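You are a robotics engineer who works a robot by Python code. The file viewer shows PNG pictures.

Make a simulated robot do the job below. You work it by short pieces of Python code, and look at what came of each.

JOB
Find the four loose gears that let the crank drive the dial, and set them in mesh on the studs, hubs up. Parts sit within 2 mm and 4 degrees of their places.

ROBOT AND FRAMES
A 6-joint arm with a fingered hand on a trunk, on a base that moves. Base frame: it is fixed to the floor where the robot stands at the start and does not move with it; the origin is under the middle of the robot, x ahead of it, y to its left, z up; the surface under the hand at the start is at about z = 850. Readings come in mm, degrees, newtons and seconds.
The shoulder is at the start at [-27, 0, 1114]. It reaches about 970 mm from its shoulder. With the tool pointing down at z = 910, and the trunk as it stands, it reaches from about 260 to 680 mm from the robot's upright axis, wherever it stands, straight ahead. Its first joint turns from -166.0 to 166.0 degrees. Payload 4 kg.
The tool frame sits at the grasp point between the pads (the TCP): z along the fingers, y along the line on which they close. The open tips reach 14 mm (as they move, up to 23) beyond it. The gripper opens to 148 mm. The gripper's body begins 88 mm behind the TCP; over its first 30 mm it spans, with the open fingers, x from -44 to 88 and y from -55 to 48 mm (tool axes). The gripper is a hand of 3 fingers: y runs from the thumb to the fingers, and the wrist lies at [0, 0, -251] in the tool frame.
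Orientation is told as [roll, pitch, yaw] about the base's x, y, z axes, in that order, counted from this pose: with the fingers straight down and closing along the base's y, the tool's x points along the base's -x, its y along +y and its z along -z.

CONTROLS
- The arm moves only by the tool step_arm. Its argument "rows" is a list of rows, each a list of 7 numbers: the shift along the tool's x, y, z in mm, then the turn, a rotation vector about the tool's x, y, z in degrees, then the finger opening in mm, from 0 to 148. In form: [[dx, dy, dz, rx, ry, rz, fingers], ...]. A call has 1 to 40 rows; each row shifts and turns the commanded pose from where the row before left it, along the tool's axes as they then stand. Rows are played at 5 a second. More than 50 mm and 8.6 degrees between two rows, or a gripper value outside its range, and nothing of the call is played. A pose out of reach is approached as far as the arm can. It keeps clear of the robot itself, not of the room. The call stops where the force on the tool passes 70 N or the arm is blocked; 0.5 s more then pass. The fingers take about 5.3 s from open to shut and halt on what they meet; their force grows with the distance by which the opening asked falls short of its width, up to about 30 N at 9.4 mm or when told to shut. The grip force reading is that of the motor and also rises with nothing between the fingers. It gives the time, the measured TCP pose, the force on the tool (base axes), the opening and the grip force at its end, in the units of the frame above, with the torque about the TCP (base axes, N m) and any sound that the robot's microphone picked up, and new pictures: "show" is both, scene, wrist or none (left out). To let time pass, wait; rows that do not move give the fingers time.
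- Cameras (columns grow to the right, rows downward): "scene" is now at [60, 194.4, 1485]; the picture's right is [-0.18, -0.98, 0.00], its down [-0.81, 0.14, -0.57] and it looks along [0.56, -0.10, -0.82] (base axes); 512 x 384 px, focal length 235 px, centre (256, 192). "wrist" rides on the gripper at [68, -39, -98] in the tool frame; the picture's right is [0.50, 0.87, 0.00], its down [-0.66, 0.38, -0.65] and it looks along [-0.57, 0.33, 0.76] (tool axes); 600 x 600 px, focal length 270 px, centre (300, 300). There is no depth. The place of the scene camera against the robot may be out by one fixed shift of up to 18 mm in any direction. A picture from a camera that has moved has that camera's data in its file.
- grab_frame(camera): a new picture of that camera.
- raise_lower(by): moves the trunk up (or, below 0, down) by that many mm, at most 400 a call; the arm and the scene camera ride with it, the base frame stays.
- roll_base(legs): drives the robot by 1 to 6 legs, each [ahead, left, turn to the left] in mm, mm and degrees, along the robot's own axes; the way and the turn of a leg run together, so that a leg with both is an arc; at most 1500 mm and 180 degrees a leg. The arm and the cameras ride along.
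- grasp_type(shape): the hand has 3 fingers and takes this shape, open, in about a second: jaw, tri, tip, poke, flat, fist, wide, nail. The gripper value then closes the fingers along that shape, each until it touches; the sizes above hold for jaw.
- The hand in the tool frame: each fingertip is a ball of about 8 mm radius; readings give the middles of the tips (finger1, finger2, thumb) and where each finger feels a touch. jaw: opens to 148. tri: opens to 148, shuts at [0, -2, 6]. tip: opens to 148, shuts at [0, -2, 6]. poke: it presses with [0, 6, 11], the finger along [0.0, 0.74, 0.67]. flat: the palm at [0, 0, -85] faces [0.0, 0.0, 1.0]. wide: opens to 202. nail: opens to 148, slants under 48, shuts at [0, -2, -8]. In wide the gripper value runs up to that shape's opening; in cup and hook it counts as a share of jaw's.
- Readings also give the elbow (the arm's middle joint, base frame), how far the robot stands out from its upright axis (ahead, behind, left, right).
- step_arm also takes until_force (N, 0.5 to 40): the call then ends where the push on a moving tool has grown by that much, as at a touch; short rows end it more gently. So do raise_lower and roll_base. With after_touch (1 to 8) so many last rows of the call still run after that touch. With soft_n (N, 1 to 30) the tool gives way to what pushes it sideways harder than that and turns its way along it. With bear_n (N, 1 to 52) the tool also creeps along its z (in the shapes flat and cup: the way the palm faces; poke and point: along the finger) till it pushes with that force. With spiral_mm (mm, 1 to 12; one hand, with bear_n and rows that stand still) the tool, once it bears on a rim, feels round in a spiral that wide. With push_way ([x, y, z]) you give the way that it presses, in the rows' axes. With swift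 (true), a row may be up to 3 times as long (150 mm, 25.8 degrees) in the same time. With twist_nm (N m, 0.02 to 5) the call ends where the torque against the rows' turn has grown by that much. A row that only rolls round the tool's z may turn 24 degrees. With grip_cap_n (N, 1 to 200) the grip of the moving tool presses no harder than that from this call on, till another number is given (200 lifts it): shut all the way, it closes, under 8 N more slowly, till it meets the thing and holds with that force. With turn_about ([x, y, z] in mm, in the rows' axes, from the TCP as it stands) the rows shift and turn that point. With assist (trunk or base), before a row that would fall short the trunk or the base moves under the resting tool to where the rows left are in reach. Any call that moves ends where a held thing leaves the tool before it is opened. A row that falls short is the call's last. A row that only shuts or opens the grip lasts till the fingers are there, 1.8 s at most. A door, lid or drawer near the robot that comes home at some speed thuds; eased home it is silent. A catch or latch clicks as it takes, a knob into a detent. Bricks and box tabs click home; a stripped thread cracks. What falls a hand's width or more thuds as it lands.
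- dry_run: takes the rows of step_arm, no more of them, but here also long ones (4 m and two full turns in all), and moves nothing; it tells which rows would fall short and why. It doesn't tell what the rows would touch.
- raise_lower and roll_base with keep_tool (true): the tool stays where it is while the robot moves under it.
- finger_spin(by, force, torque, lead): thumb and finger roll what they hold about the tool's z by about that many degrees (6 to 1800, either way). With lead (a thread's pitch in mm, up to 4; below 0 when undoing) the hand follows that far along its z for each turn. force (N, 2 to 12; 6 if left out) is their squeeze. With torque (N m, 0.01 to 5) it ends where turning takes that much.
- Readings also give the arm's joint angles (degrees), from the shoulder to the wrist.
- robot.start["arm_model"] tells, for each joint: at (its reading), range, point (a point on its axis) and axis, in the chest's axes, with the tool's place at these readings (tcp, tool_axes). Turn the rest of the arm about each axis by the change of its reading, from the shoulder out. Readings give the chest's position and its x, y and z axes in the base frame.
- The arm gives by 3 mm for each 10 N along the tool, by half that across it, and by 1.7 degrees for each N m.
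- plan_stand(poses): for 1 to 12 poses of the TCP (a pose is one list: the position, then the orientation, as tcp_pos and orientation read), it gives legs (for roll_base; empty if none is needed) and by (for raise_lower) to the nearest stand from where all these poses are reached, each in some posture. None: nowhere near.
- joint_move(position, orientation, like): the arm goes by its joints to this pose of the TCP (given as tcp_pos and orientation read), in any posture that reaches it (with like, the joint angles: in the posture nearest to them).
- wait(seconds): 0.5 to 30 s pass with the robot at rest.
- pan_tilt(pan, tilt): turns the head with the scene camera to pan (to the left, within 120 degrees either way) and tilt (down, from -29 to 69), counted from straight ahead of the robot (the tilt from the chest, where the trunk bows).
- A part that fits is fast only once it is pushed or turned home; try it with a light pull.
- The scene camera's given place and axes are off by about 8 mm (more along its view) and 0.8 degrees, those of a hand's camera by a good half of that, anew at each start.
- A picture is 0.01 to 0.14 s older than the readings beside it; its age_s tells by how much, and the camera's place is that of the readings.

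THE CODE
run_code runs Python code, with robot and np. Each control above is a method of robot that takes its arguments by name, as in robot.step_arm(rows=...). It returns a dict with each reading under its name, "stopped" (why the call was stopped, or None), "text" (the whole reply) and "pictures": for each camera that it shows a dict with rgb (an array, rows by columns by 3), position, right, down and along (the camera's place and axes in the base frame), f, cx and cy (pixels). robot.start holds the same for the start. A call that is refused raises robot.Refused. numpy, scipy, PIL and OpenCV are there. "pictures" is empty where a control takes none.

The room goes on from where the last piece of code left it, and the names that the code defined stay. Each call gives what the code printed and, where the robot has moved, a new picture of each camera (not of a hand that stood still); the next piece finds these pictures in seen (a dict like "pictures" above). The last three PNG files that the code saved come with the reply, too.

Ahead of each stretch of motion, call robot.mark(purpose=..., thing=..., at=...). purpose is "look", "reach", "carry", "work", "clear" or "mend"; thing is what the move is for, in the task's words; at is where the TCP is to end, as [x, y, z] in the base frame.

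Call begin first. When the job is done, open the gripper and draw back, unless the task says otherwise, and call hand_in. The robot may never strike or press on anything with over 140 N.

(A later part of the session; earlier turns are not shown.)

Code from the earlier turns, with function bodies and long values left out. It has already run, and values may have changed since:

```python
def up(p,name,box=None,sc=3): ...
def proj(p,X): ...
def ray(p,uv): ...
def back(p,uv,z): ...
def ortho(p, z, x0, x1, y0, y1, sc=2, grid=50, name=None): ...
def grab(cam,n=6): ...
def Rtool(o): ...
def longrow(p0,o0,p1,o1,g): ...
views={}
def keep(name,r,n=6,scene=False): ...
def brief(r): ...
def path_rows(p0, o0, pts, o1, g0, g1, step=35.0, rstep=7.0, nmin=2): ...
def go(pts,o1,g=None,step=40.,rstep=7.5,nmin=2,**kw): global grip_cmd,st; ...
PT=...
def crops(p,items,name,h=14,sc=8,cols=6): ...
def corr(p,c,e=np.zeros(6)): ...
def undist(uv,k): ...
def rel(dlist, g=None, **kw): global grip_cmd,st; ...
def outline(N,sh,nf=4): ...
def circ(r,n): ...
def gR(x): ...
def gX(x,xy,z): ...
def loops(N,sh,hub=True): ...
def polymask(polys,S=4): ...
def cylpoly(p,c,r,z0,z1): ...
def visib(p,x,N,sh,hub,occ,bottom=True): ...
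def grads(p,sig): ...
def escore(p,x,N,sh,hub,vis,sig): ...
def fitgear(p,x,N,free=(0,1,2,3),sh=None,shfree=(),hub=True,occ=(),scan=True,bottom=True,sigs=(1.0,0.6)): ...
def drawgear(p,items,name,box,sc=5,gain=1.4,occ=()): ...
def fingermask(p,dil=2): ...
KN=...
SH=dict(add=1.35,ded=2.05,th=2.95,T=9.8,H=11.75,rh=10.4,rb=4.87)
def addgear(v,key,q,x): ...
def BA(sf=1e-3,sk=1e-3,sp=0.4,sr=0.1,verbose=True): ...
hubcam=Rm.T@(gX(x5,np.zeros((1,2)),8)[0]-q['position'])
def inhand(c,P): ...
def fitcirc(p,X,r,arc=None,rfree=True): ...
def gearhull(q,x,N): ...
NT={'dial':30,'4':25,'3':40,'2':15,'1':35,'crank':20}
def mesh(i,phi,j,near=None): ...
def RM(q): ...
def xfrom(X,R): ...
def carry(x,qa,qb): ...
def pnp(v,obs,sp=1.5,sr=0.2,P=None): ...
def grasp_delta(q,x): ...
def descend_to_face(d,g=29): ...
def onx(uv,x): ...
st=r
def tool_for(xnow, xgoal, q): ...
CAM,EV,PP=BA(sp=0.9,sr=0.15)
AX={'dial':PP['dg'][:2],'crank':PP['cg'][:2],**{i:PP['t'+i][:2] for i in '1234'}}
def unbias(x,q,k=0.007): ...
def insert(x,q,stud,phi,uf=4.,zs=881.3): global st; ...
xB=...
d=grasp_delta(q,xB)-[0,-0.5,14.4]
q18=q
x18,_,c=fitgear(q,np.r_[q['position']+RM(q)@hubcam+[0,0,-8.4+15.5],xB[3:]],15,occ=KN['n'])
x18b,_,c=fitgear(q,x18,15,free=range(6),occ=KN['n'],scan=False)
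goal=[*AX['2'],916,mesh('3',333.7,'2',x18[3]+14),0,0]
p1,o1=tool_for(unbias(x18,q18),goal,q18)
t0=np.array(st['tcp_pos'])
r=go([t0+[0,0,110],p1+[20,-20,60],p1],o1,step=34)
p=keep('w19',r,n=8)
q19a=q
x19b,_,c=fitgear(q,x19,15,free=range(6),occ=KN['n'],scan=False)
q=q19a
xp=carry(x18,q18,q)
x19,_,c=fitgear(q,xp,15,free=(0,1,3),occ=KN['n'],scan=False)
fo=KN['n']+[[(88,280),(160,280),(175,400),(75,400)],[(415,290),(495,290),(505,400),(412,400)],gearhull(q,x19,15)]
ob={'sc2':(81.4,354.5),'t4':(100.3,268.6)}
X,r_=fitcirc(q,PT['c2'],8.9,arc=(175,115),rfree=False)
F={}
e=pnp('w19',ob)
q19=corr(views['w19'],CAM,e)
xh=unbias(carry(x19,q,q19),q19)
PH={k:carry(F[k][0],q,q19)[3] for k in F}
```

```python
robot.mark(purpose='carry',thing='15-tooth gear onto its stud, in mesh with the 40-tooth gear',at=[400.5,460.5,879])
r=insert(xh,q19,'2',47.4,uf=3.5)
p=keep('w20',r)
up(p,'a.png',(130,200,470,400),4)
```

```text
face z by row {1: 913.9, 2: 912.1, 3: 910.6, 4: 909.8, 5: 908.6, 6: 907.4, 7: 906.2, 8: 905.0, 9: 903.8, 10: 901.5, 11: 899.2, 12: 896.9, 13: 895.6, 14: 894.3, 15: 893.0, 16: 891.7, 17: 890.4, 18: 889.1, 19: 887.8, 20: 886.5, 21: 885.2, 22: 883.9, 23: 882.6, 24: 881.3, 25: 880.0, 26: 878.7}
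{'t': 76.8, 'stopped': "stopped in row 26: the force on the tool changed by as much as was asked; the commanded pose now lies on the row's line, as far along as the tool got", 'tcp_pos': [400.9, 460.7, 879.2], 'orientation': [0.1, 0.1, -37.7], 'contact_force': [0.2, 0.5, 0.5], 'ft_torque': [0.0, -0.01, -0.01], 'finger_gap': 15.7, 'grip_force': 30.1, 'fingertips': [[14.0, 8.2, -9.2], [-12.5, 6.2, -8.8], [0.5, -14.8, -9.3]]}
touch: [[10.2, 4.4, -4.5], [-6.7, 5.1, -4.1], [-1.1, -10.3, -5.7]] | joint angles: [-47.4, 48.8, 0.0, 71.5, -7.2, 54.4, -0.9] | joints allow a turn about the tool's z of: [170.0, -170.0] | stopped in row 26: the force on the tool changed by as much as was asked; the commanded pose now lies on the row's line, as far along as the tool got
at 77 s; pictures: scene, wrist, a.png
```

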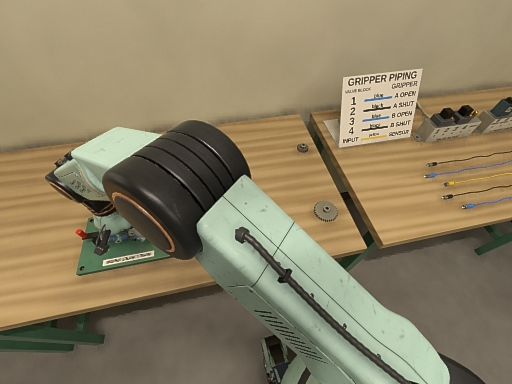

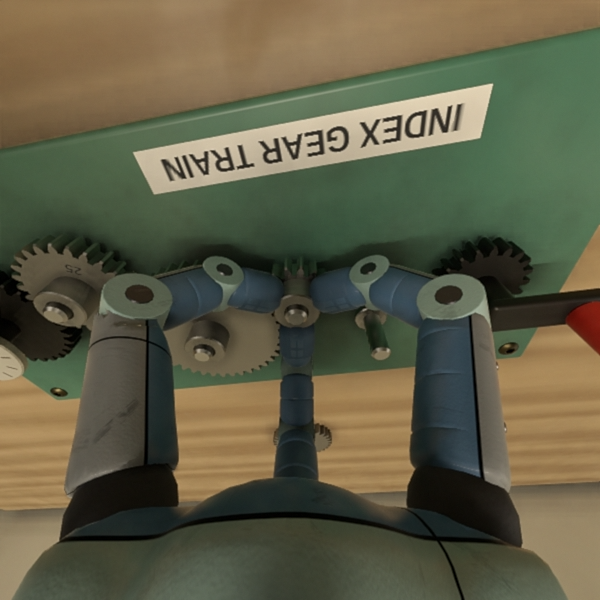

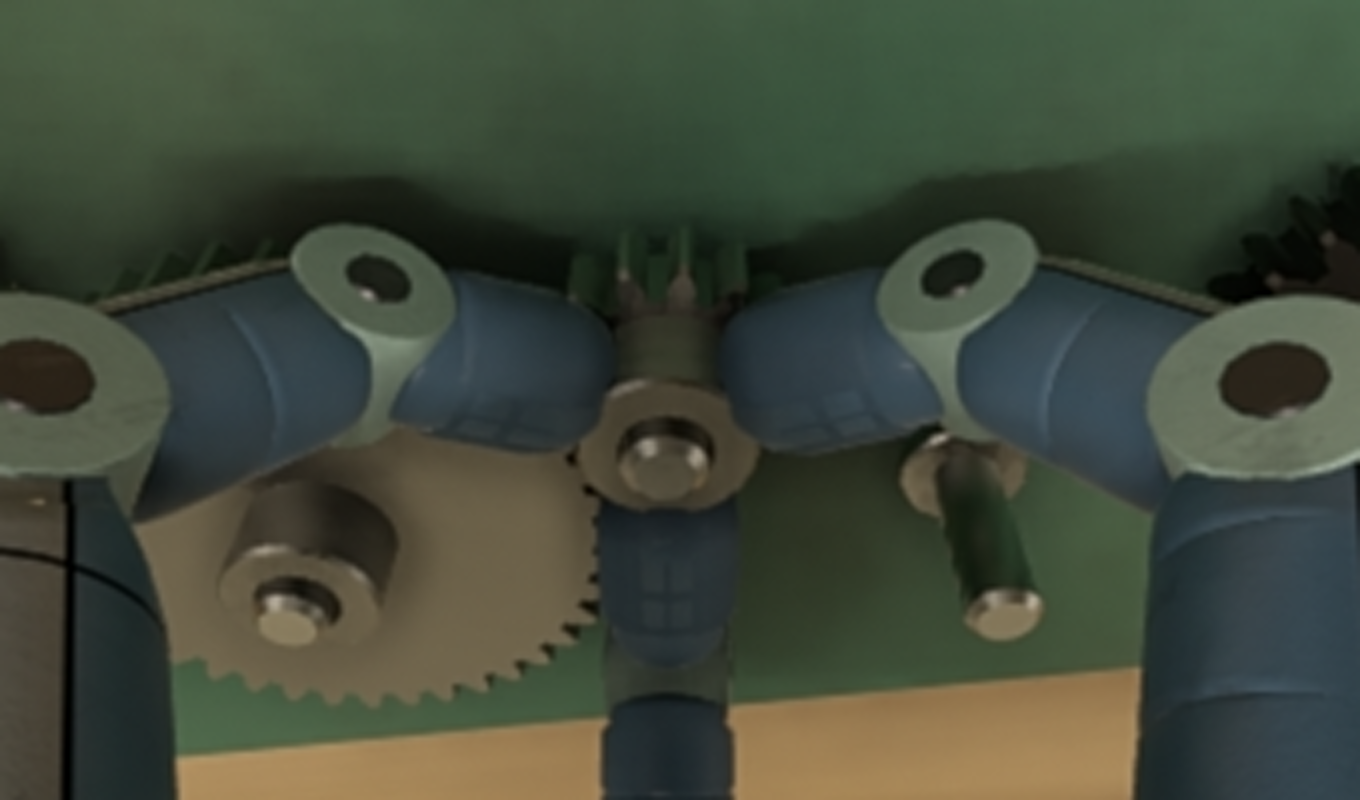

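```python
robot.mark(purpose='clear',thing='15-tooth gear',at=[400.9,460.7,880])
r=rel([[0,0,1.0,0,30]])
if r['finger_gap']<27: r=rel([[0,0,0,0,30]])
robot.mark(purpose='reach',thing='35-tooth loose gear',at=[390.5,-102,886])
t0=np.array(st['tcp_pos'])
r=go([t0+[0,0,125],[390,0,990],[390.5,-102,935],[390.5,-102,886]],[0,0,-20],g=31,step=42)
p=keep('w21',r,scene=True)
q=corr(p,CAM)
xE,_,c=fitgear(q,[389,-103.2,860.3,170.4,0,0],35,occ=KN['w12']); print(xE.round(2),c,grasp_delta(q,xE))
drawgear(q,[(xE,35,SH,True)],'a.png',(200,170,400,340),5,occ=KN['w12']);
up(views['w21_s'],'b.png',(70,190,230,280),8)
```

```text
{'t': 77.5, 'stopped': None, 'tcp_pos': [400.8, 460.6, 879.3], 'orientation': [0.1, 0.1, -37.7], 'contact_force': [0.4, -0.3, 0.7], 'ft_torque': [-0.03, 0.02, 0.0], 'finger_gap': 21.5, 'grip_force': 0.1, 'fingertips': [[16.8, 8.7, -8.0], [-15.9, 9.5, -9.8], [-0.4, -18.9, -8.2]]}
joint angles: [-47.4, 48.8, 0.0, 71.5, -7.2, 54.4, -0.9] | joints allow a turn about the tool's z of: [170.0, -170.0]
{'t': 78.1, 'stopped': None, 'tcp_pos': [400.9, 460.6, 879.5], 'orientation': [0.1, 0.1, -37.7], 'contact_force': [0.3, -0.3, -0.4], 'ft_torque': [0.01, -0.05, -0.01], 'finger_gap': 30.7, 'grip_force': 0.1, 'fingertips': [[19.8, 12.1, -8.2], [-20.0, 11.4, -8.7], [-0.3, -23.1, -7.7]]}
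mean force: [-0.17, -0.04, 0.25] | joint angles: [-47.4, 48.7, 0.0, 71.5, -7.2, 54.4, -0.9] | joints allow a turn about the tool's z of: [170.0, -170.0]
{'t': 83.0, 'stopped': None, 'tcp_pos': [392.4, -101.8, 887.8], 'orientation': [0.0, -0.3, -19.8], 'contact_force': [-0.6, 0.0, -0.1], 'ft_torque': [0.0, 0.01, 0.01], 'finger_gap': 30.9, 'grip_force': 0.0, 'fingertips': [[19.8, 12.1, -8.2], [-20.5, 11.2, -8.2], [-0.3, -23.1, -7.7]]}
joint angles: [13.9, 22.5, 0.0, 119.0, 4.0, 30.3, -87.3] | joints allow a turn about the tool's z of: [260.0, -80.0]
[ 390.3  -103.43  859.58  170.58    0.      0.  ] 138.03247354591932 [ -1.71400767  -0.16843487 -13.41216166]
at 83 s; pictures: scene, wrist, a.png, b.png
```

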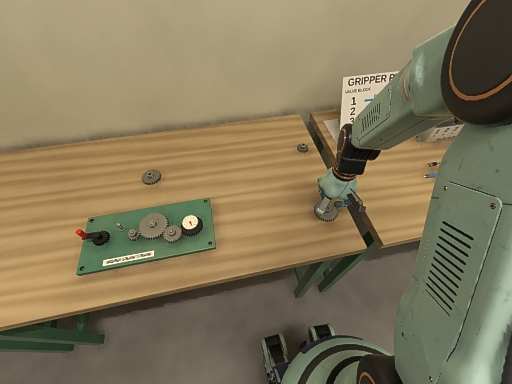

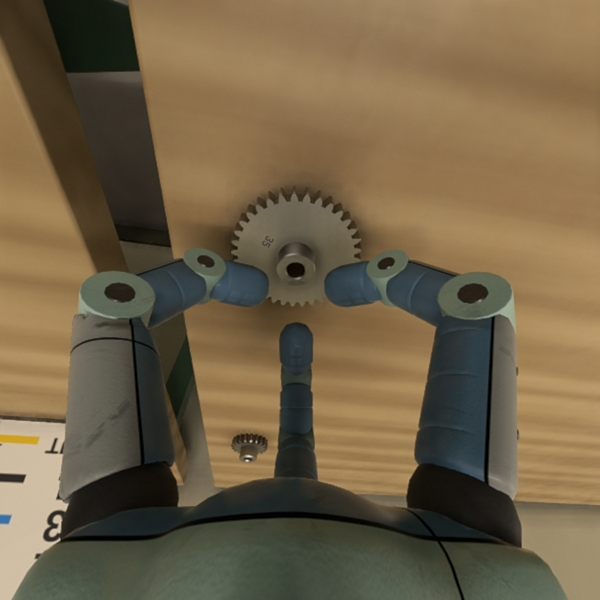

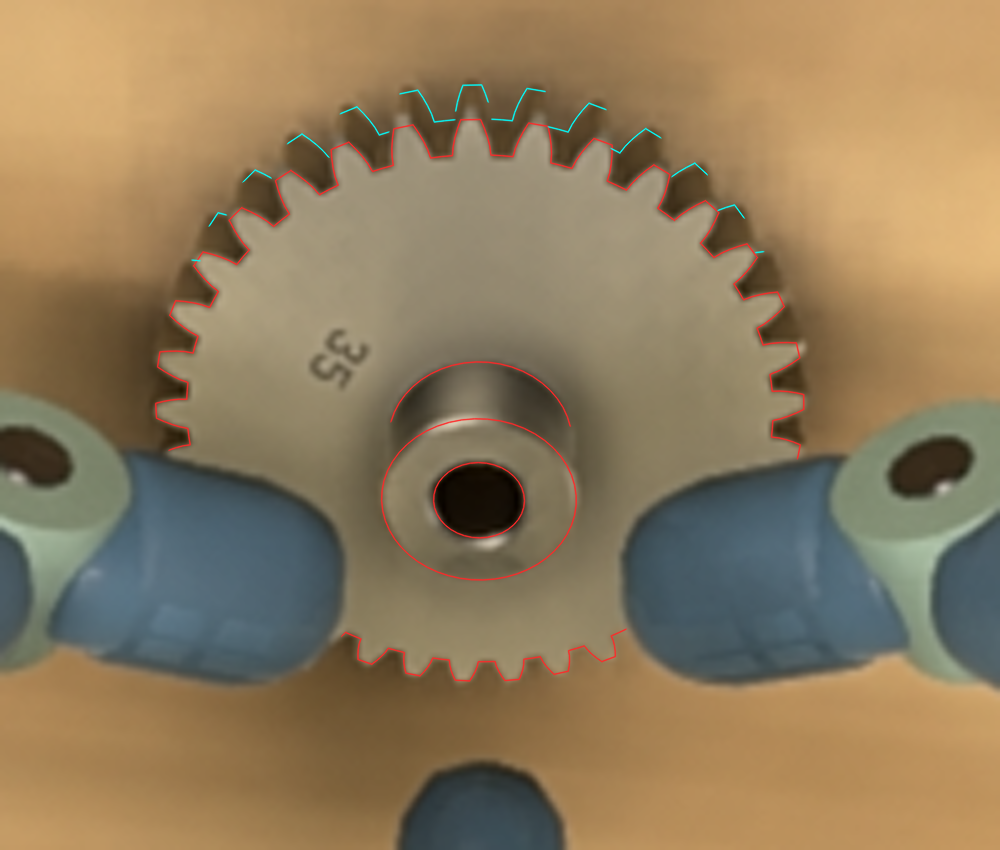

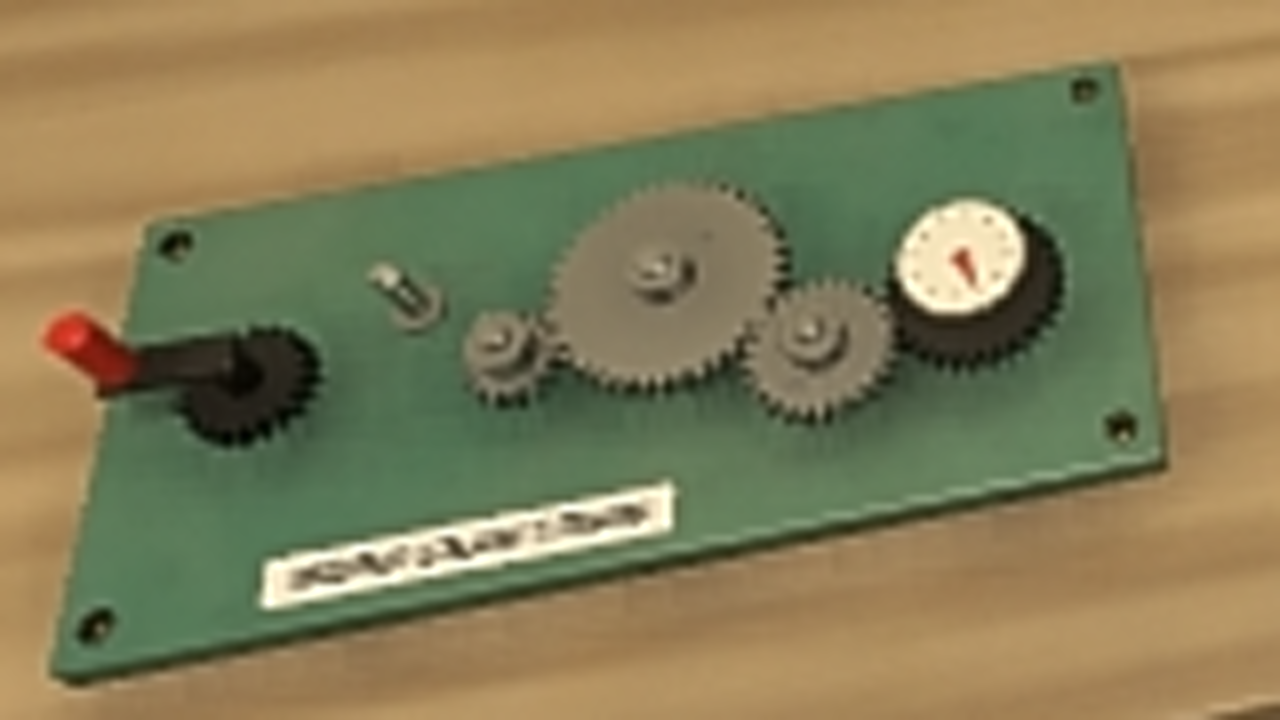

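```python
d=grasp_delta(q,xE)-[-0.4,0,15.2]; print(d)
robot.mark(purpose='reach',thing='35-tooth loose gear',at=[float(a) for a in np.array(st['tcp_pos'])+d])
r=descend_to_face(d,g=31)
if r['stopped'] and r['tcp_pos'][2]<864:
    r=rel([[0,0,0,0,0],[0,0,0,0,0],[0,0,0,0,0]],bear_n=3)
p=keep('w22',r)
q=corr(p,CAM); q22=q
x22,_,c=fitgear(q,np.r_[q['position']+RM(q)@hubcam+[0,0,-8.4+16.3],xE[3:]],35,occ=KN['n'])
x22,_,c=fitgear(q,x22,35,free=range(6),occ=KN['n'],scan=False); print(x22.round(2),c,grasp_delta(q,x22))
drawgear(q,[(x22,35,SH,True)],'a.png',(190,180,410,360),5,occ=KN['n']);
# crank arm and handle, from two earlier views
def tri(obs):
    A=np.zeros((3,3));b=np.zeros(3)
    for qq,uv in obs:
        d=ray(qq,uv);d/=np.linalg.norm(d);M=np.eye(3)-np.outer(d,d);A+=M;b+=M@qq['position']
    return np.linalg.solve(A,b)
q0=corr(views['w0'],CAM,EV['w0'])
print('handle top',tri([(q0,(420.4,365)),(q19,(573,309))]),'arm inner end',tri([(q0,(400.5,346)),(q19,(460,272))]))
```

```text
[ -1.31400767  -0.16843487 -28.61216166]
{'t': 86.0, 'stopped': "stopped in row 12: the force on the tool changed by as much as was asked; the commanded pose now lies on the row's line, as far along as the tool got", 'tcp_pos': [390.8, -102.1, 860.5], 'orientation': [0.1, -0.3, -20.0], 'contact_force': [-0.1, 0.8, 2.5], 'ft_torque': [0.06, 0.0, -0.02], 'finger_gap': 31.0, 'grip_force': 0.1, 'fingertips': [[19.8, 12.1, -8.2], [-18.6, 11.8, -7.7], [-0.1, -22.6, -8.6]]}
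touch: [[16.6, 8.2, -0.3], [-17.0, 7.7, -0.3], -] | joint angles: [13.9, 26.2, 0.0, 119.4, 4.6, 26.3, -87.9] | joints allow a turn about the tool's z of: [260.0, -80.0] | stopped in row 12: the force on the tool changed by as much as was asked; the commanded pose now lies on the row's line, as far along as the tool got
{'t': 88.1, 'stopped': None, 'tcp_pos': [390.6, -102.4, 858.2], 'orientation': [0.0, -0.1, -19.9], 'contact_force': [0.2, -0.2, 2.9], 'ft_torque': [-0.01, 0.08, 0.07], 'finger_gap': 17.6, 'grip_force': 29.8, 'fingertips': [[13.0, 7.9, -9.2], [-12.2, 7.6, -9.0], [0.2, -17.1, -10.0]]}
mean force: [0.04, -0.03, 2.77] | touch: [[10.8, 4.2, -4.5], [-7.4, 3.1, -3.3], [2.0, -12.8, -4.8]] | joint angles: [13.9, 26.3, 0.0, 119.4, 4.4, 26.2, -87.9] | joints allow a turn about the tool's z of: [260.0, -80.0]
[ 389.32 -103.27  859.56  169.6    -0.06   -0.17] 119.85438857163977 [ 0.02990136 -0.24088887 16.5961331 ]
handle top [405.05932497 575.62370796 931.75848343] arm inner end [407.98637047 545.25904484 897.95161161]
at 88 s; pictures: scene, wrist, a.png
```

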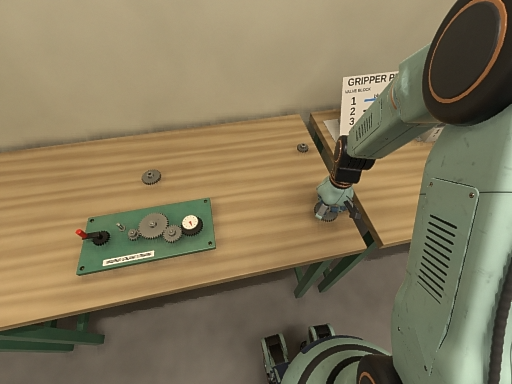

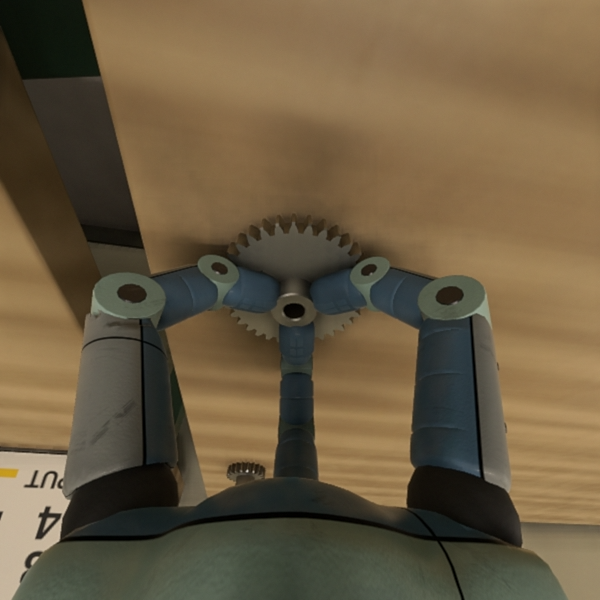

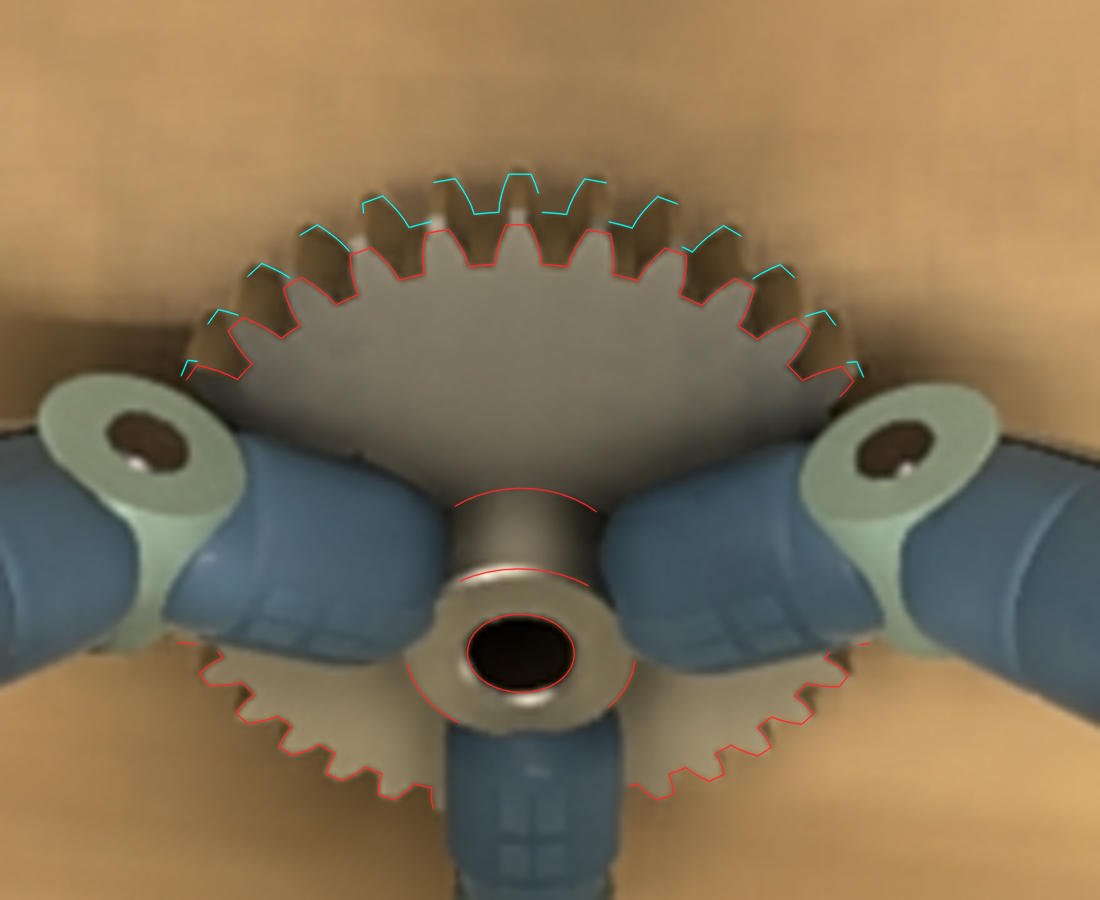

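```python
goal=[*AX['1'],916,mesh('crank',19.6,'1',x22[3]+35),0,0]
p1,o1=tool_for(unbias(x22,q22),goal,q22); print(goal,p1,o1)
t0=np.array(st['tcp_pos'])
pts=[t0+[0,0,130],p1+[-2,-25,70],p1]
dr=robot.dry_run(rows=path_rows(st['tcp_pos'],st['orientation'],pts,o1,0,0,38,7.5))['text']; print(dr)
if dr.startswith('every row'):
    robot.mark(purpose='carry',thing='35-tooth gear to the stud beside the crank',at=[float(a) for a in p1])
    r=go(pts,o1,step=38)
    p=keep('w23',r,n=8)
    q=corr(p,CAM); q23a=q
    x23,_,c=fitgear(q,carry(x22,q22,q),35,free=range(6),occ=KN['n'],scan=False,sigs=(1.5,1,.6)); print(x23.round(2),c,grasp_delta(q,x23))
    drawgear(q,[(x23,35,SH,True)],'a.png',(190,180,410,360),5,occ=KN['n']);
    crops(q,[(k,proj(q,PT[k])) for k in ['sc1','sc2','sc3','sc4','t2','t3','t4','dial']],'b.png',h=22,cols=4);
```

```text
[np.float64(431.1890272633493), np.float64(499.03076581609184), 916, np.float64(207.72712280254575), 0, 0] [431.28247553 500.57176701 913.92443191] [-0.0068371   0.08318279 18.23008204]
every row is in reach
fingertips at the last pose, as now bent (base frame): [[416.0, 504.0, 920.0], [440.0, 511.0, 920.0], [436.0, 485.0, 921.0]]
{'t': 93.6, 'stopped': None, 'tcp_pos': [429.9, 500.2, 910.1], 'orientation': [-0.3, 0.1, 18.2], 'contact_force': [-0.9, 0.1, -2.6], 'ft_torque': [0.0, 0.0, 0.04], 'finger_gap': 15.9, 'grip_force': 29.9, 'fingertips': [[13.1, 7.6, -8.1], [-12.2, 7.6, -9.0], [-0.1, -16.7, -8.4]]}
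touch: [[10.5, 3.8, -4.6], [-8.3, 2.8, -3.4], [2.1, -11.8, -5.0]] | joint angles: [-48.3, 55.7, 0.0, 51.8, -6.8, 67.5, -57.4] | joints allow a turn about the tool's z of: [230.0, -110.0]
[430.65 498.7  911.14 207.25  -0.28  -0.4 ] 117.66347361999425 [ 0.09254807 -0.36416904 16.24242358]
at 94 s; pictures: scene, wrist, a.png, b.png
```

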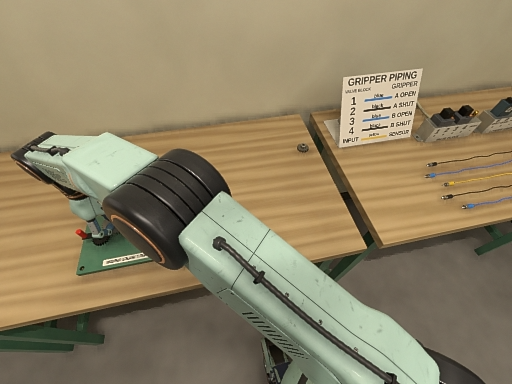

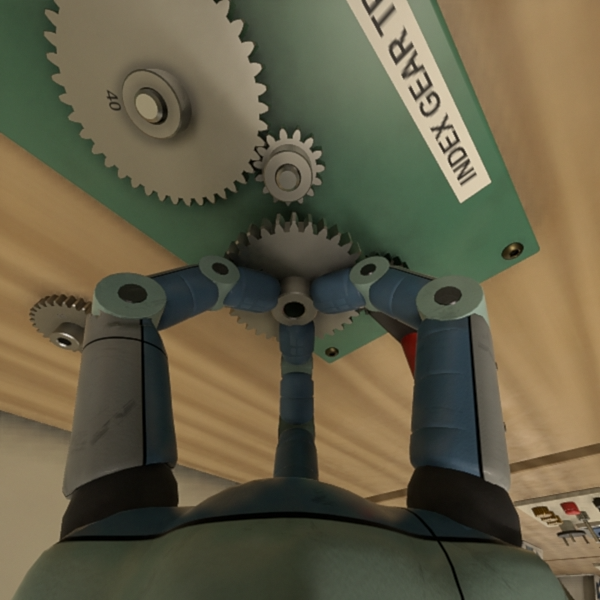

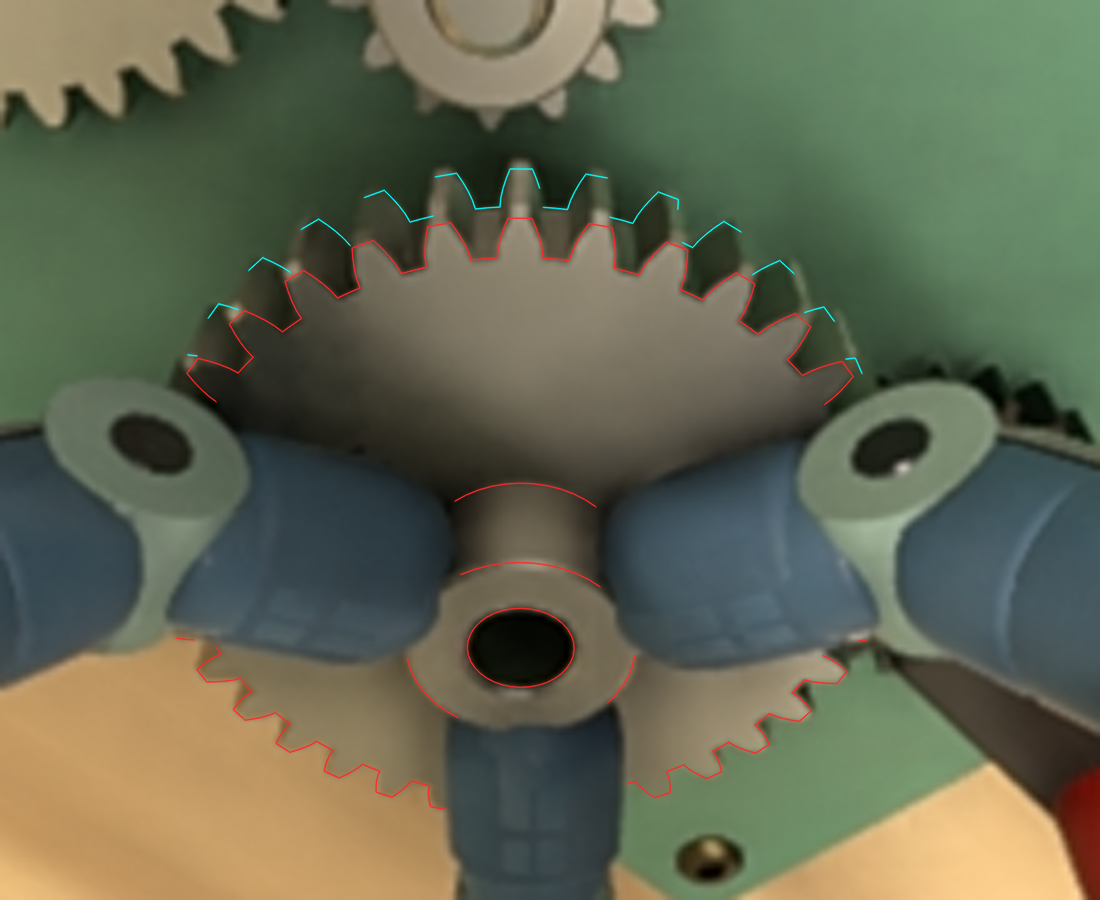

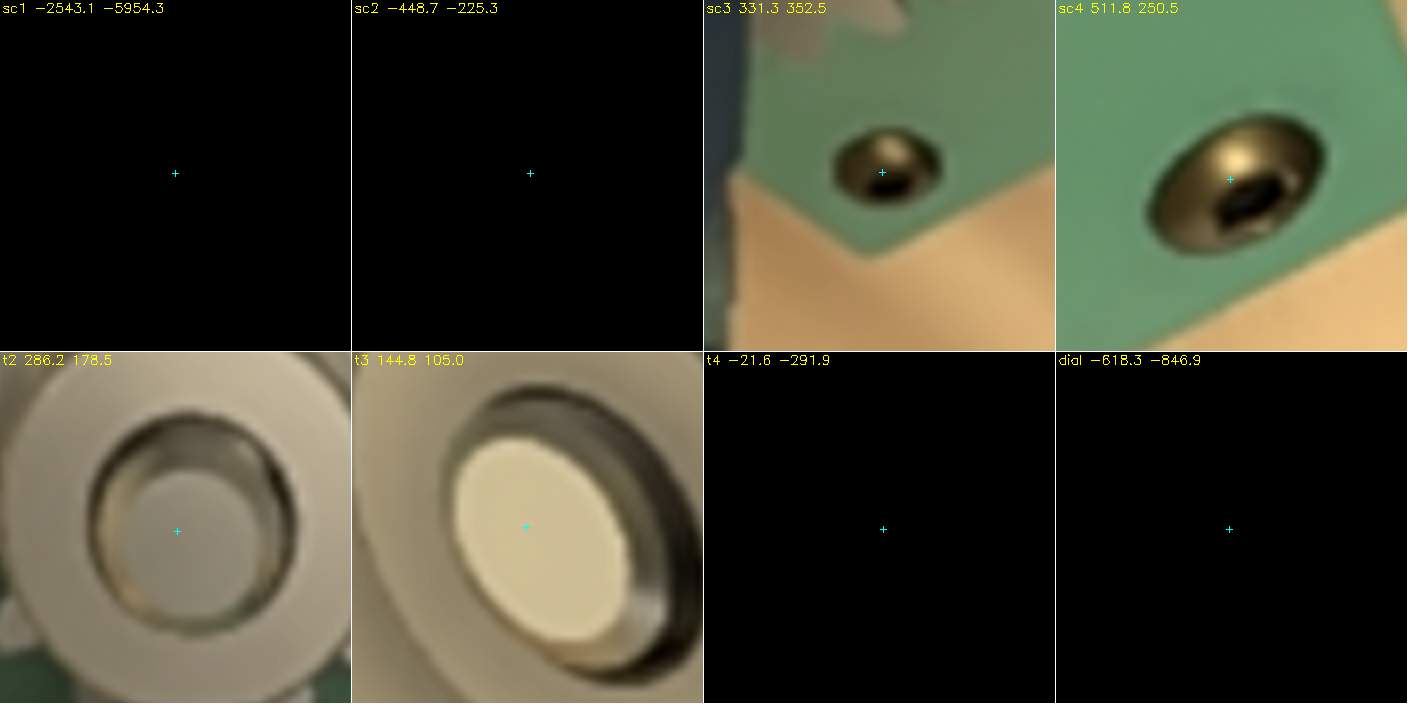

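```python
q=q23a
F={}
F['3']=fitgear(q,[*AX['3'],880.5,333.7,0,0],40,bottom=False)
F['2']=fitgear(q,[*AX['2'],880.5,47.4,0,0],15,bottom=False)
for k,v in F.items(): print(k,v[0].round(2),round(v[2],1))
PT['g2']=[*AX['2'],881.3]
ob=dict(sc3=(331.9,351.8),sc4=(512.6,251.1),g3=tuple(proj(q,F['3'][0][:3])),g2=tuple(proj(q,F['2'][0][:3])),t2=(287.7,179.4),t3=(148.0,106.0))
e=pnp('w23',ob); q23=corr(views['w23'],CAM,e)
xh=unbias(carry(x23,q,q23),q23); print('held',xh.round(2),'stud',AX['1'])
G={k:unbias(carry(F[k][0],q,q23),q23) for k in F}; print(G)
print('from 2:',mesh('2',G['2'][3],'1',xh[3]),' from crank:',mesh('crank',19.6,'1',xh[3]))
drawgear(q,[(F[k][0],NT[k],SH,True) for k in F],'a.png',(30,0,350,220),4);
```

```text
3 [420.76 409.83 879.72 343.17   0.     0.  ] 153.7
2 [400.93 461.46 877.8   45.13   0.     0.  ] 149.8
pnp w23 [-0.41 -0.65  0.57 -0.1  -0.21 -0.01] {'sc3': [0.1, 0.5], 'sc4': [-0.3, 0.1], 'g3': [-0.2, -0.7], 'g2': [0.2, -0.9], 't2': [0.0, 0.2], 't3': [0.1, 0.9]}
held [430.23 497.47 912.55 207.24  -0.37  -0.61] stud [431.18902726 499.03076582]
{'3': array([420.49909446, 409.16309858, 881.46432981, 343.15859153,  -0.09229347,  -0.21023272]), '2': array([400.82470127, 460.43628395, 879.39737455,  45.12295197,  -0.09229347,  -0.21023272])}
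from 2: 208.5900271894378  from crank: 207.72712280254575
at 94 s; pictures: a.png
```

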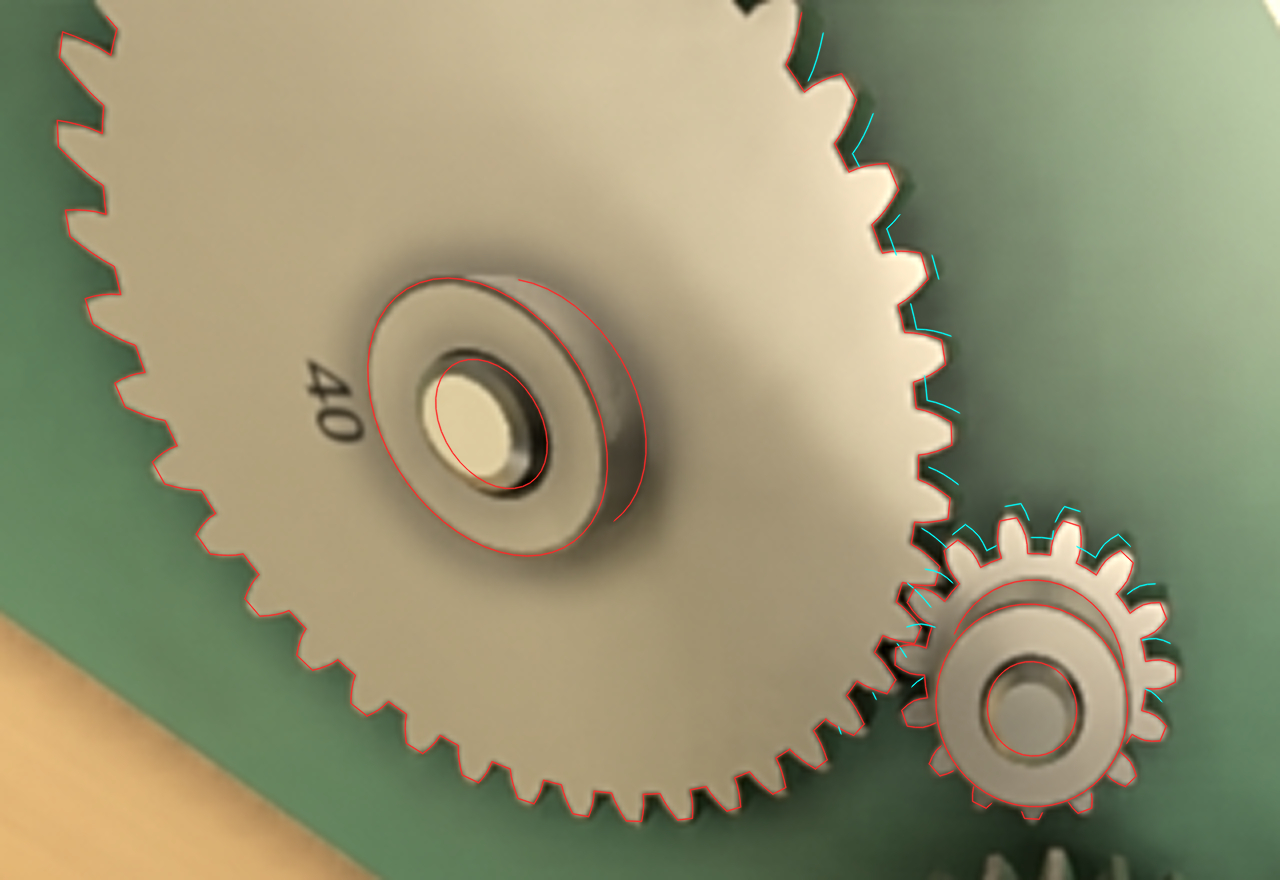

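```python
robot.mark(purpose='carry',thing='35-tooth gear onto its stud, in mesh with the crank and the 15-tooth gear',at=[431,501.5,879])
r=insert(xh,q23,'1',208.1,uf=4)
p=keep('w24',r)
up(p,'a.png',(100,120,480,400),3.5)
```

```text
face z by row {1: 912.0, 2: 911.0, 3: 910.2, 4: 909.8, 5: 908.6, 6: 907.4, 7: 906.2, 8: 905.0, 9: 903.8, 10: 901.5, 11: 899.2, 12: 896.9, 13: 895.6, 14: 894.3, 15: 893.0, 16: 891.7, 17: 890.4, 18: 889.1, 19: 887.8, 20: 886.5, 21: 885.2, 22: 883.9, 23: 882.6, 24: 881.3, 25: 880.0, 26: 878.7}
{'t': 99.2, 'stopped': "stopped in row 25: the force on the tool changed by as much as was asked; the commanded pose now lies on the row's line, as far along as the tool got", 'tcp_pos': [432.6, 501.8, 880.0], 'orientation': [0.2, 1.0, 19.1], 'contact_force': [-0.3, -1.0, -4.0], 'ft_torque': [-0.01, 0.01, -0.01], 'finger_gap': 15.5, 'grip_force': 30.1, 'fingertips': [[13.9, 7.9, -8.1], [-11.3, 6.8, -9.3], [-0.1, -16.7, -8.4]]}
touch: [[9.9, 4.4, -4.2], [-8.2, 2.9, -3.1], [2.3, -12.4, -5.0]] | joint angles: [-47.8, 58.7, 0.0, 50.7, -5.9, 65.9, -59.1] | joints allow a turn about the tool's z of: [230.0, -110.0] | stopped in row 25: the force on the tool changed by as much as was asked; the commanded pose now lies on the row's line, as far along as the tool got
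at 99 s; pictures: scene, wrist, a.png
```

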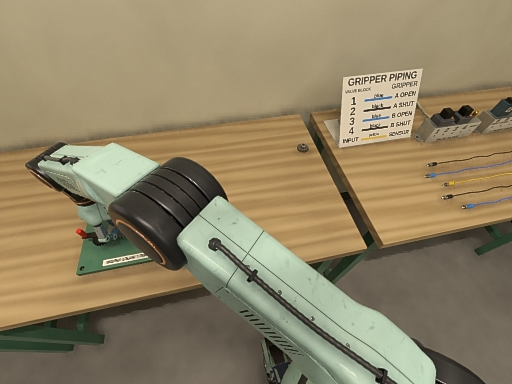

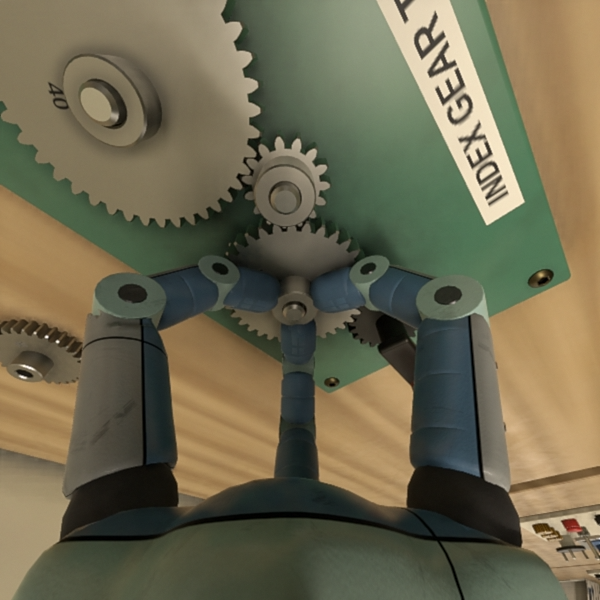

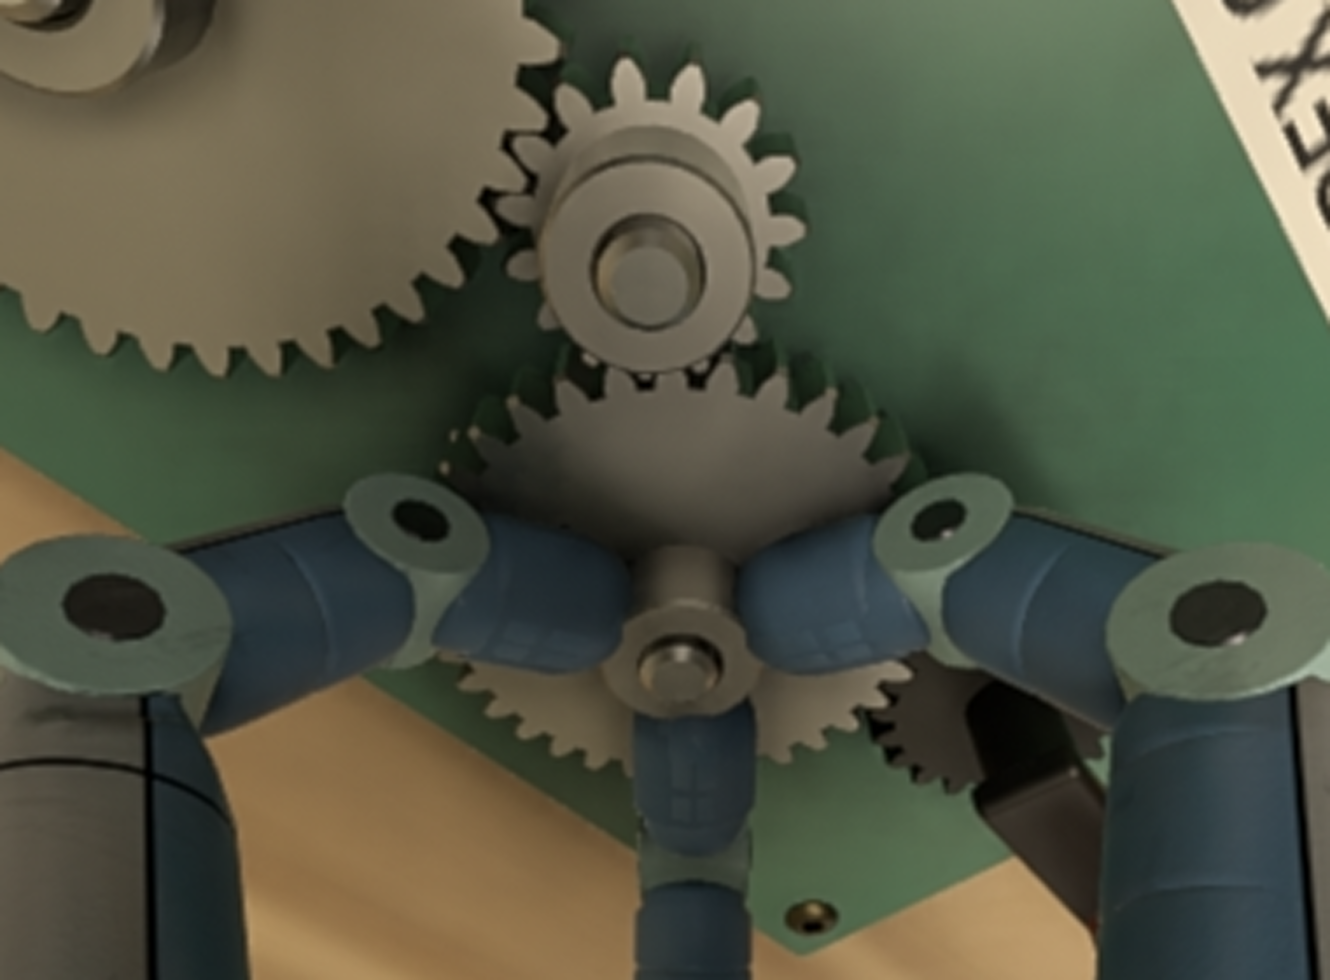

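```python
robot.mark(purpose='clear',thing='35-tooth gear',at=[440,435,1005])
r=rel([[0,0,0,0,30]])
if r['finger_gap']>24 and r['grip_force']<2:
    t0=np.array(st['tcp_pos'])
    r=go([t0+[0,0,70],t0+[0,0,115],[440,435,1005]],[0,0,-20],g=46,nmin=11)
p=keep('w25',r,n=8,scene=True)
q=corr(p,CAM)
ortho(q,881,330,480,255,600,4.4,grid=0,name='a.png')
PH={'1':208.1,'2':45.5,'3':334.1,'4':181.5}
F={k:fitgear(q,[*AX[k],880.5,PH[k],0,0],NT[k],bottom=False) for k in PH}
for k,v in F.items():
    x6_=fitgear(q,v[0],NT[k],free=range(6),scan=False,bottom=False)[0]
    print(k,NT[k],'xy off',(v[0][:2]-AX[k]).round(1),'z',v[0][2].round(1),'tilt',x6_[4:].round(1))
up(p,'b.png',(70,90,530,270),3.3)
```

```text
{'t': 100.2, 'stopped': None, 'tcp_pos': [430.8, 502.5, 881.1], 'orientation': [0.2, 1.0, 19.1], 'contact_force': [-0.8, 0.3, -0.1], 'ft_torque': [-0.01, -0.01, -0.02], 'finger_gap': 29.9, 'grip_force': 0.0, 'fingertips': [[20.6, 11.9, -7.5], [-20.4, 11.8, -7.4], [0.4, -24.9, -7.9]]}
mean force: [0.79, -0.42, -1.21] | joint angles: [-47.9, 58.6, 0.0, 50.8, -5.9, 65.8, -59.0] | joints allow a turn about the tool's z of: [230.0, -110.0]
{'t': 102.9, 'stopped': None, 'tcp_pos': [439.3, 434.1, 1005.0], 'orientation': [0.4, 0.0, -20.1], 'contact_force': [0.3, 0.0, 0.7], 'ft_torque': [0.01, -0.01, -0.01], 'finger_gap': 46.6, 'grip_force': 0.1, 'fingertips': [[25.2, 15.4, -8.4], [-27.0, 16.1, -8.2], [-0.1, -31.4, -8.7]]}
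joint angles: [-44.4, 40.9, 0.0, 63.9, -5.9, 69.1, -23.7] | joints allow a turn about the tool's z of: [190.0, -140.0]
1 35 xy off [-0.   0.4] z 880.4 tilt [0.4 0.2]
2 15 xy off [1.6 1.1] z 874.7 tilt [0.7 0.4]
3 40 xy off [0.4 0.2] z 879.8 tilt [ 1.5 -1.1]
4 25 xy off [ 0.2 -0.5] z 878.7 tilt [-1.2 -2. ]
at 103 s; pictures: scene, wrist, a.png, b.png
```

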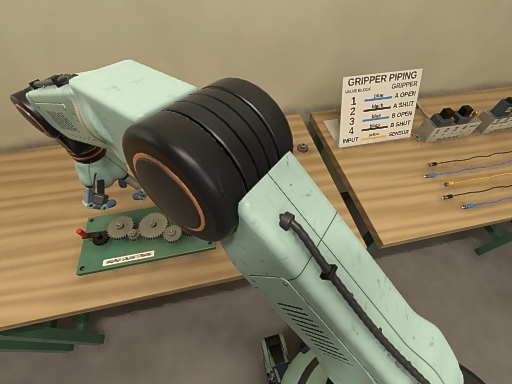

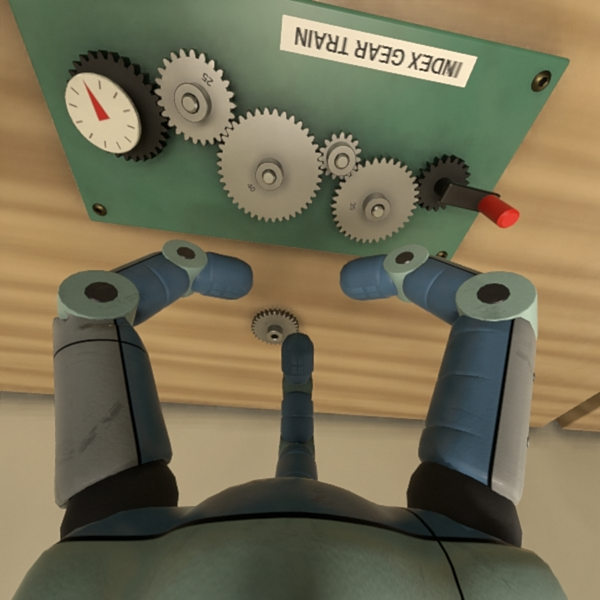

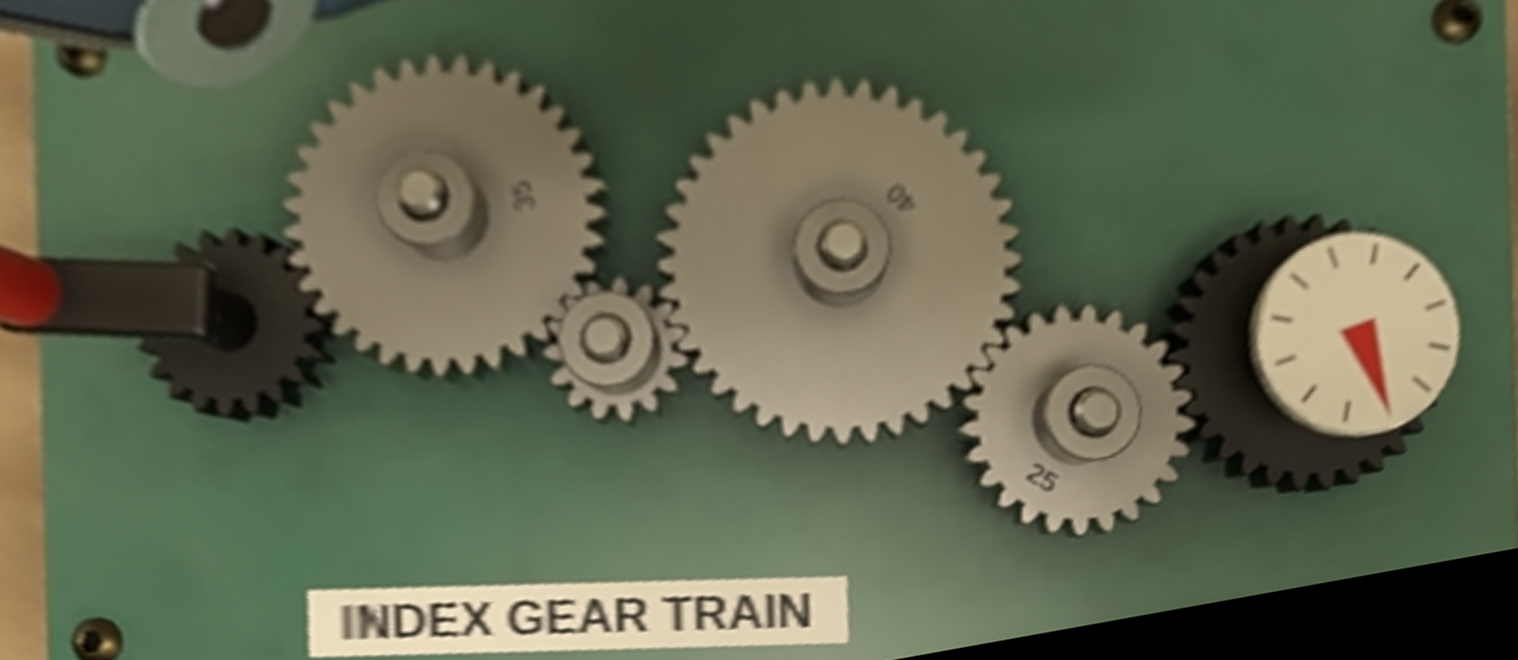

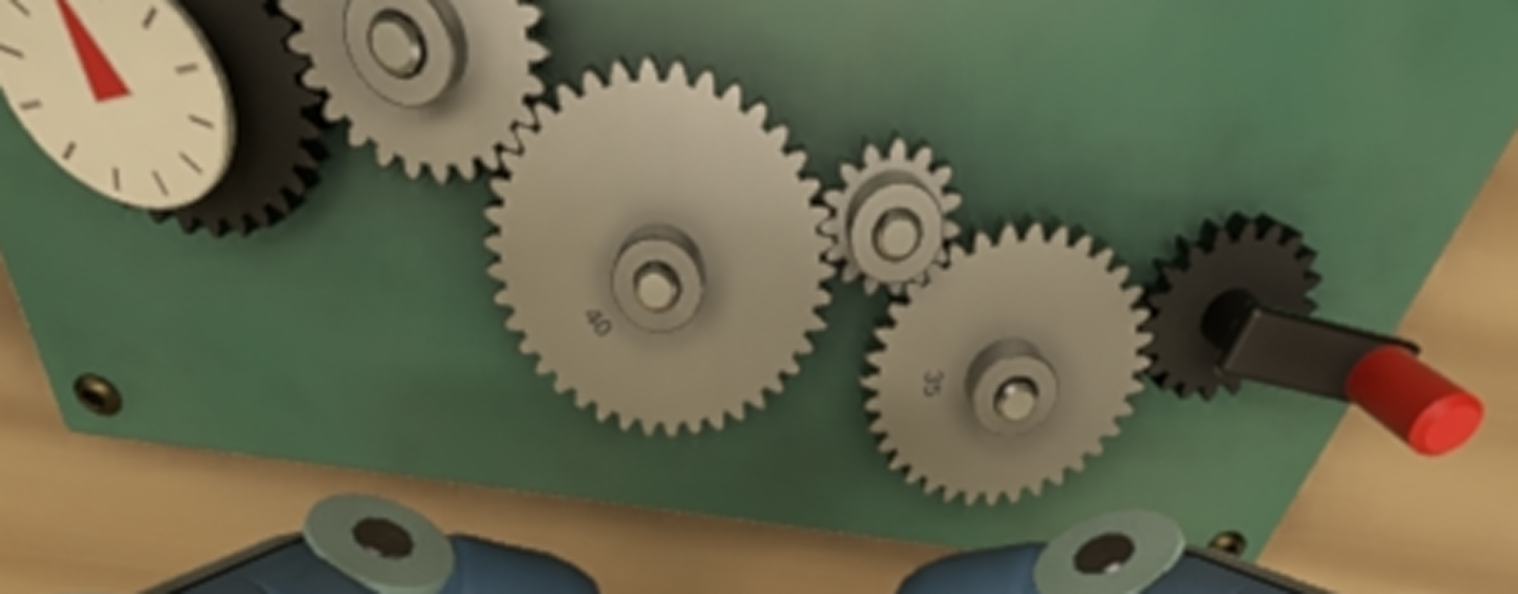

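Request:
hand_in()

```text
Handed in.
```

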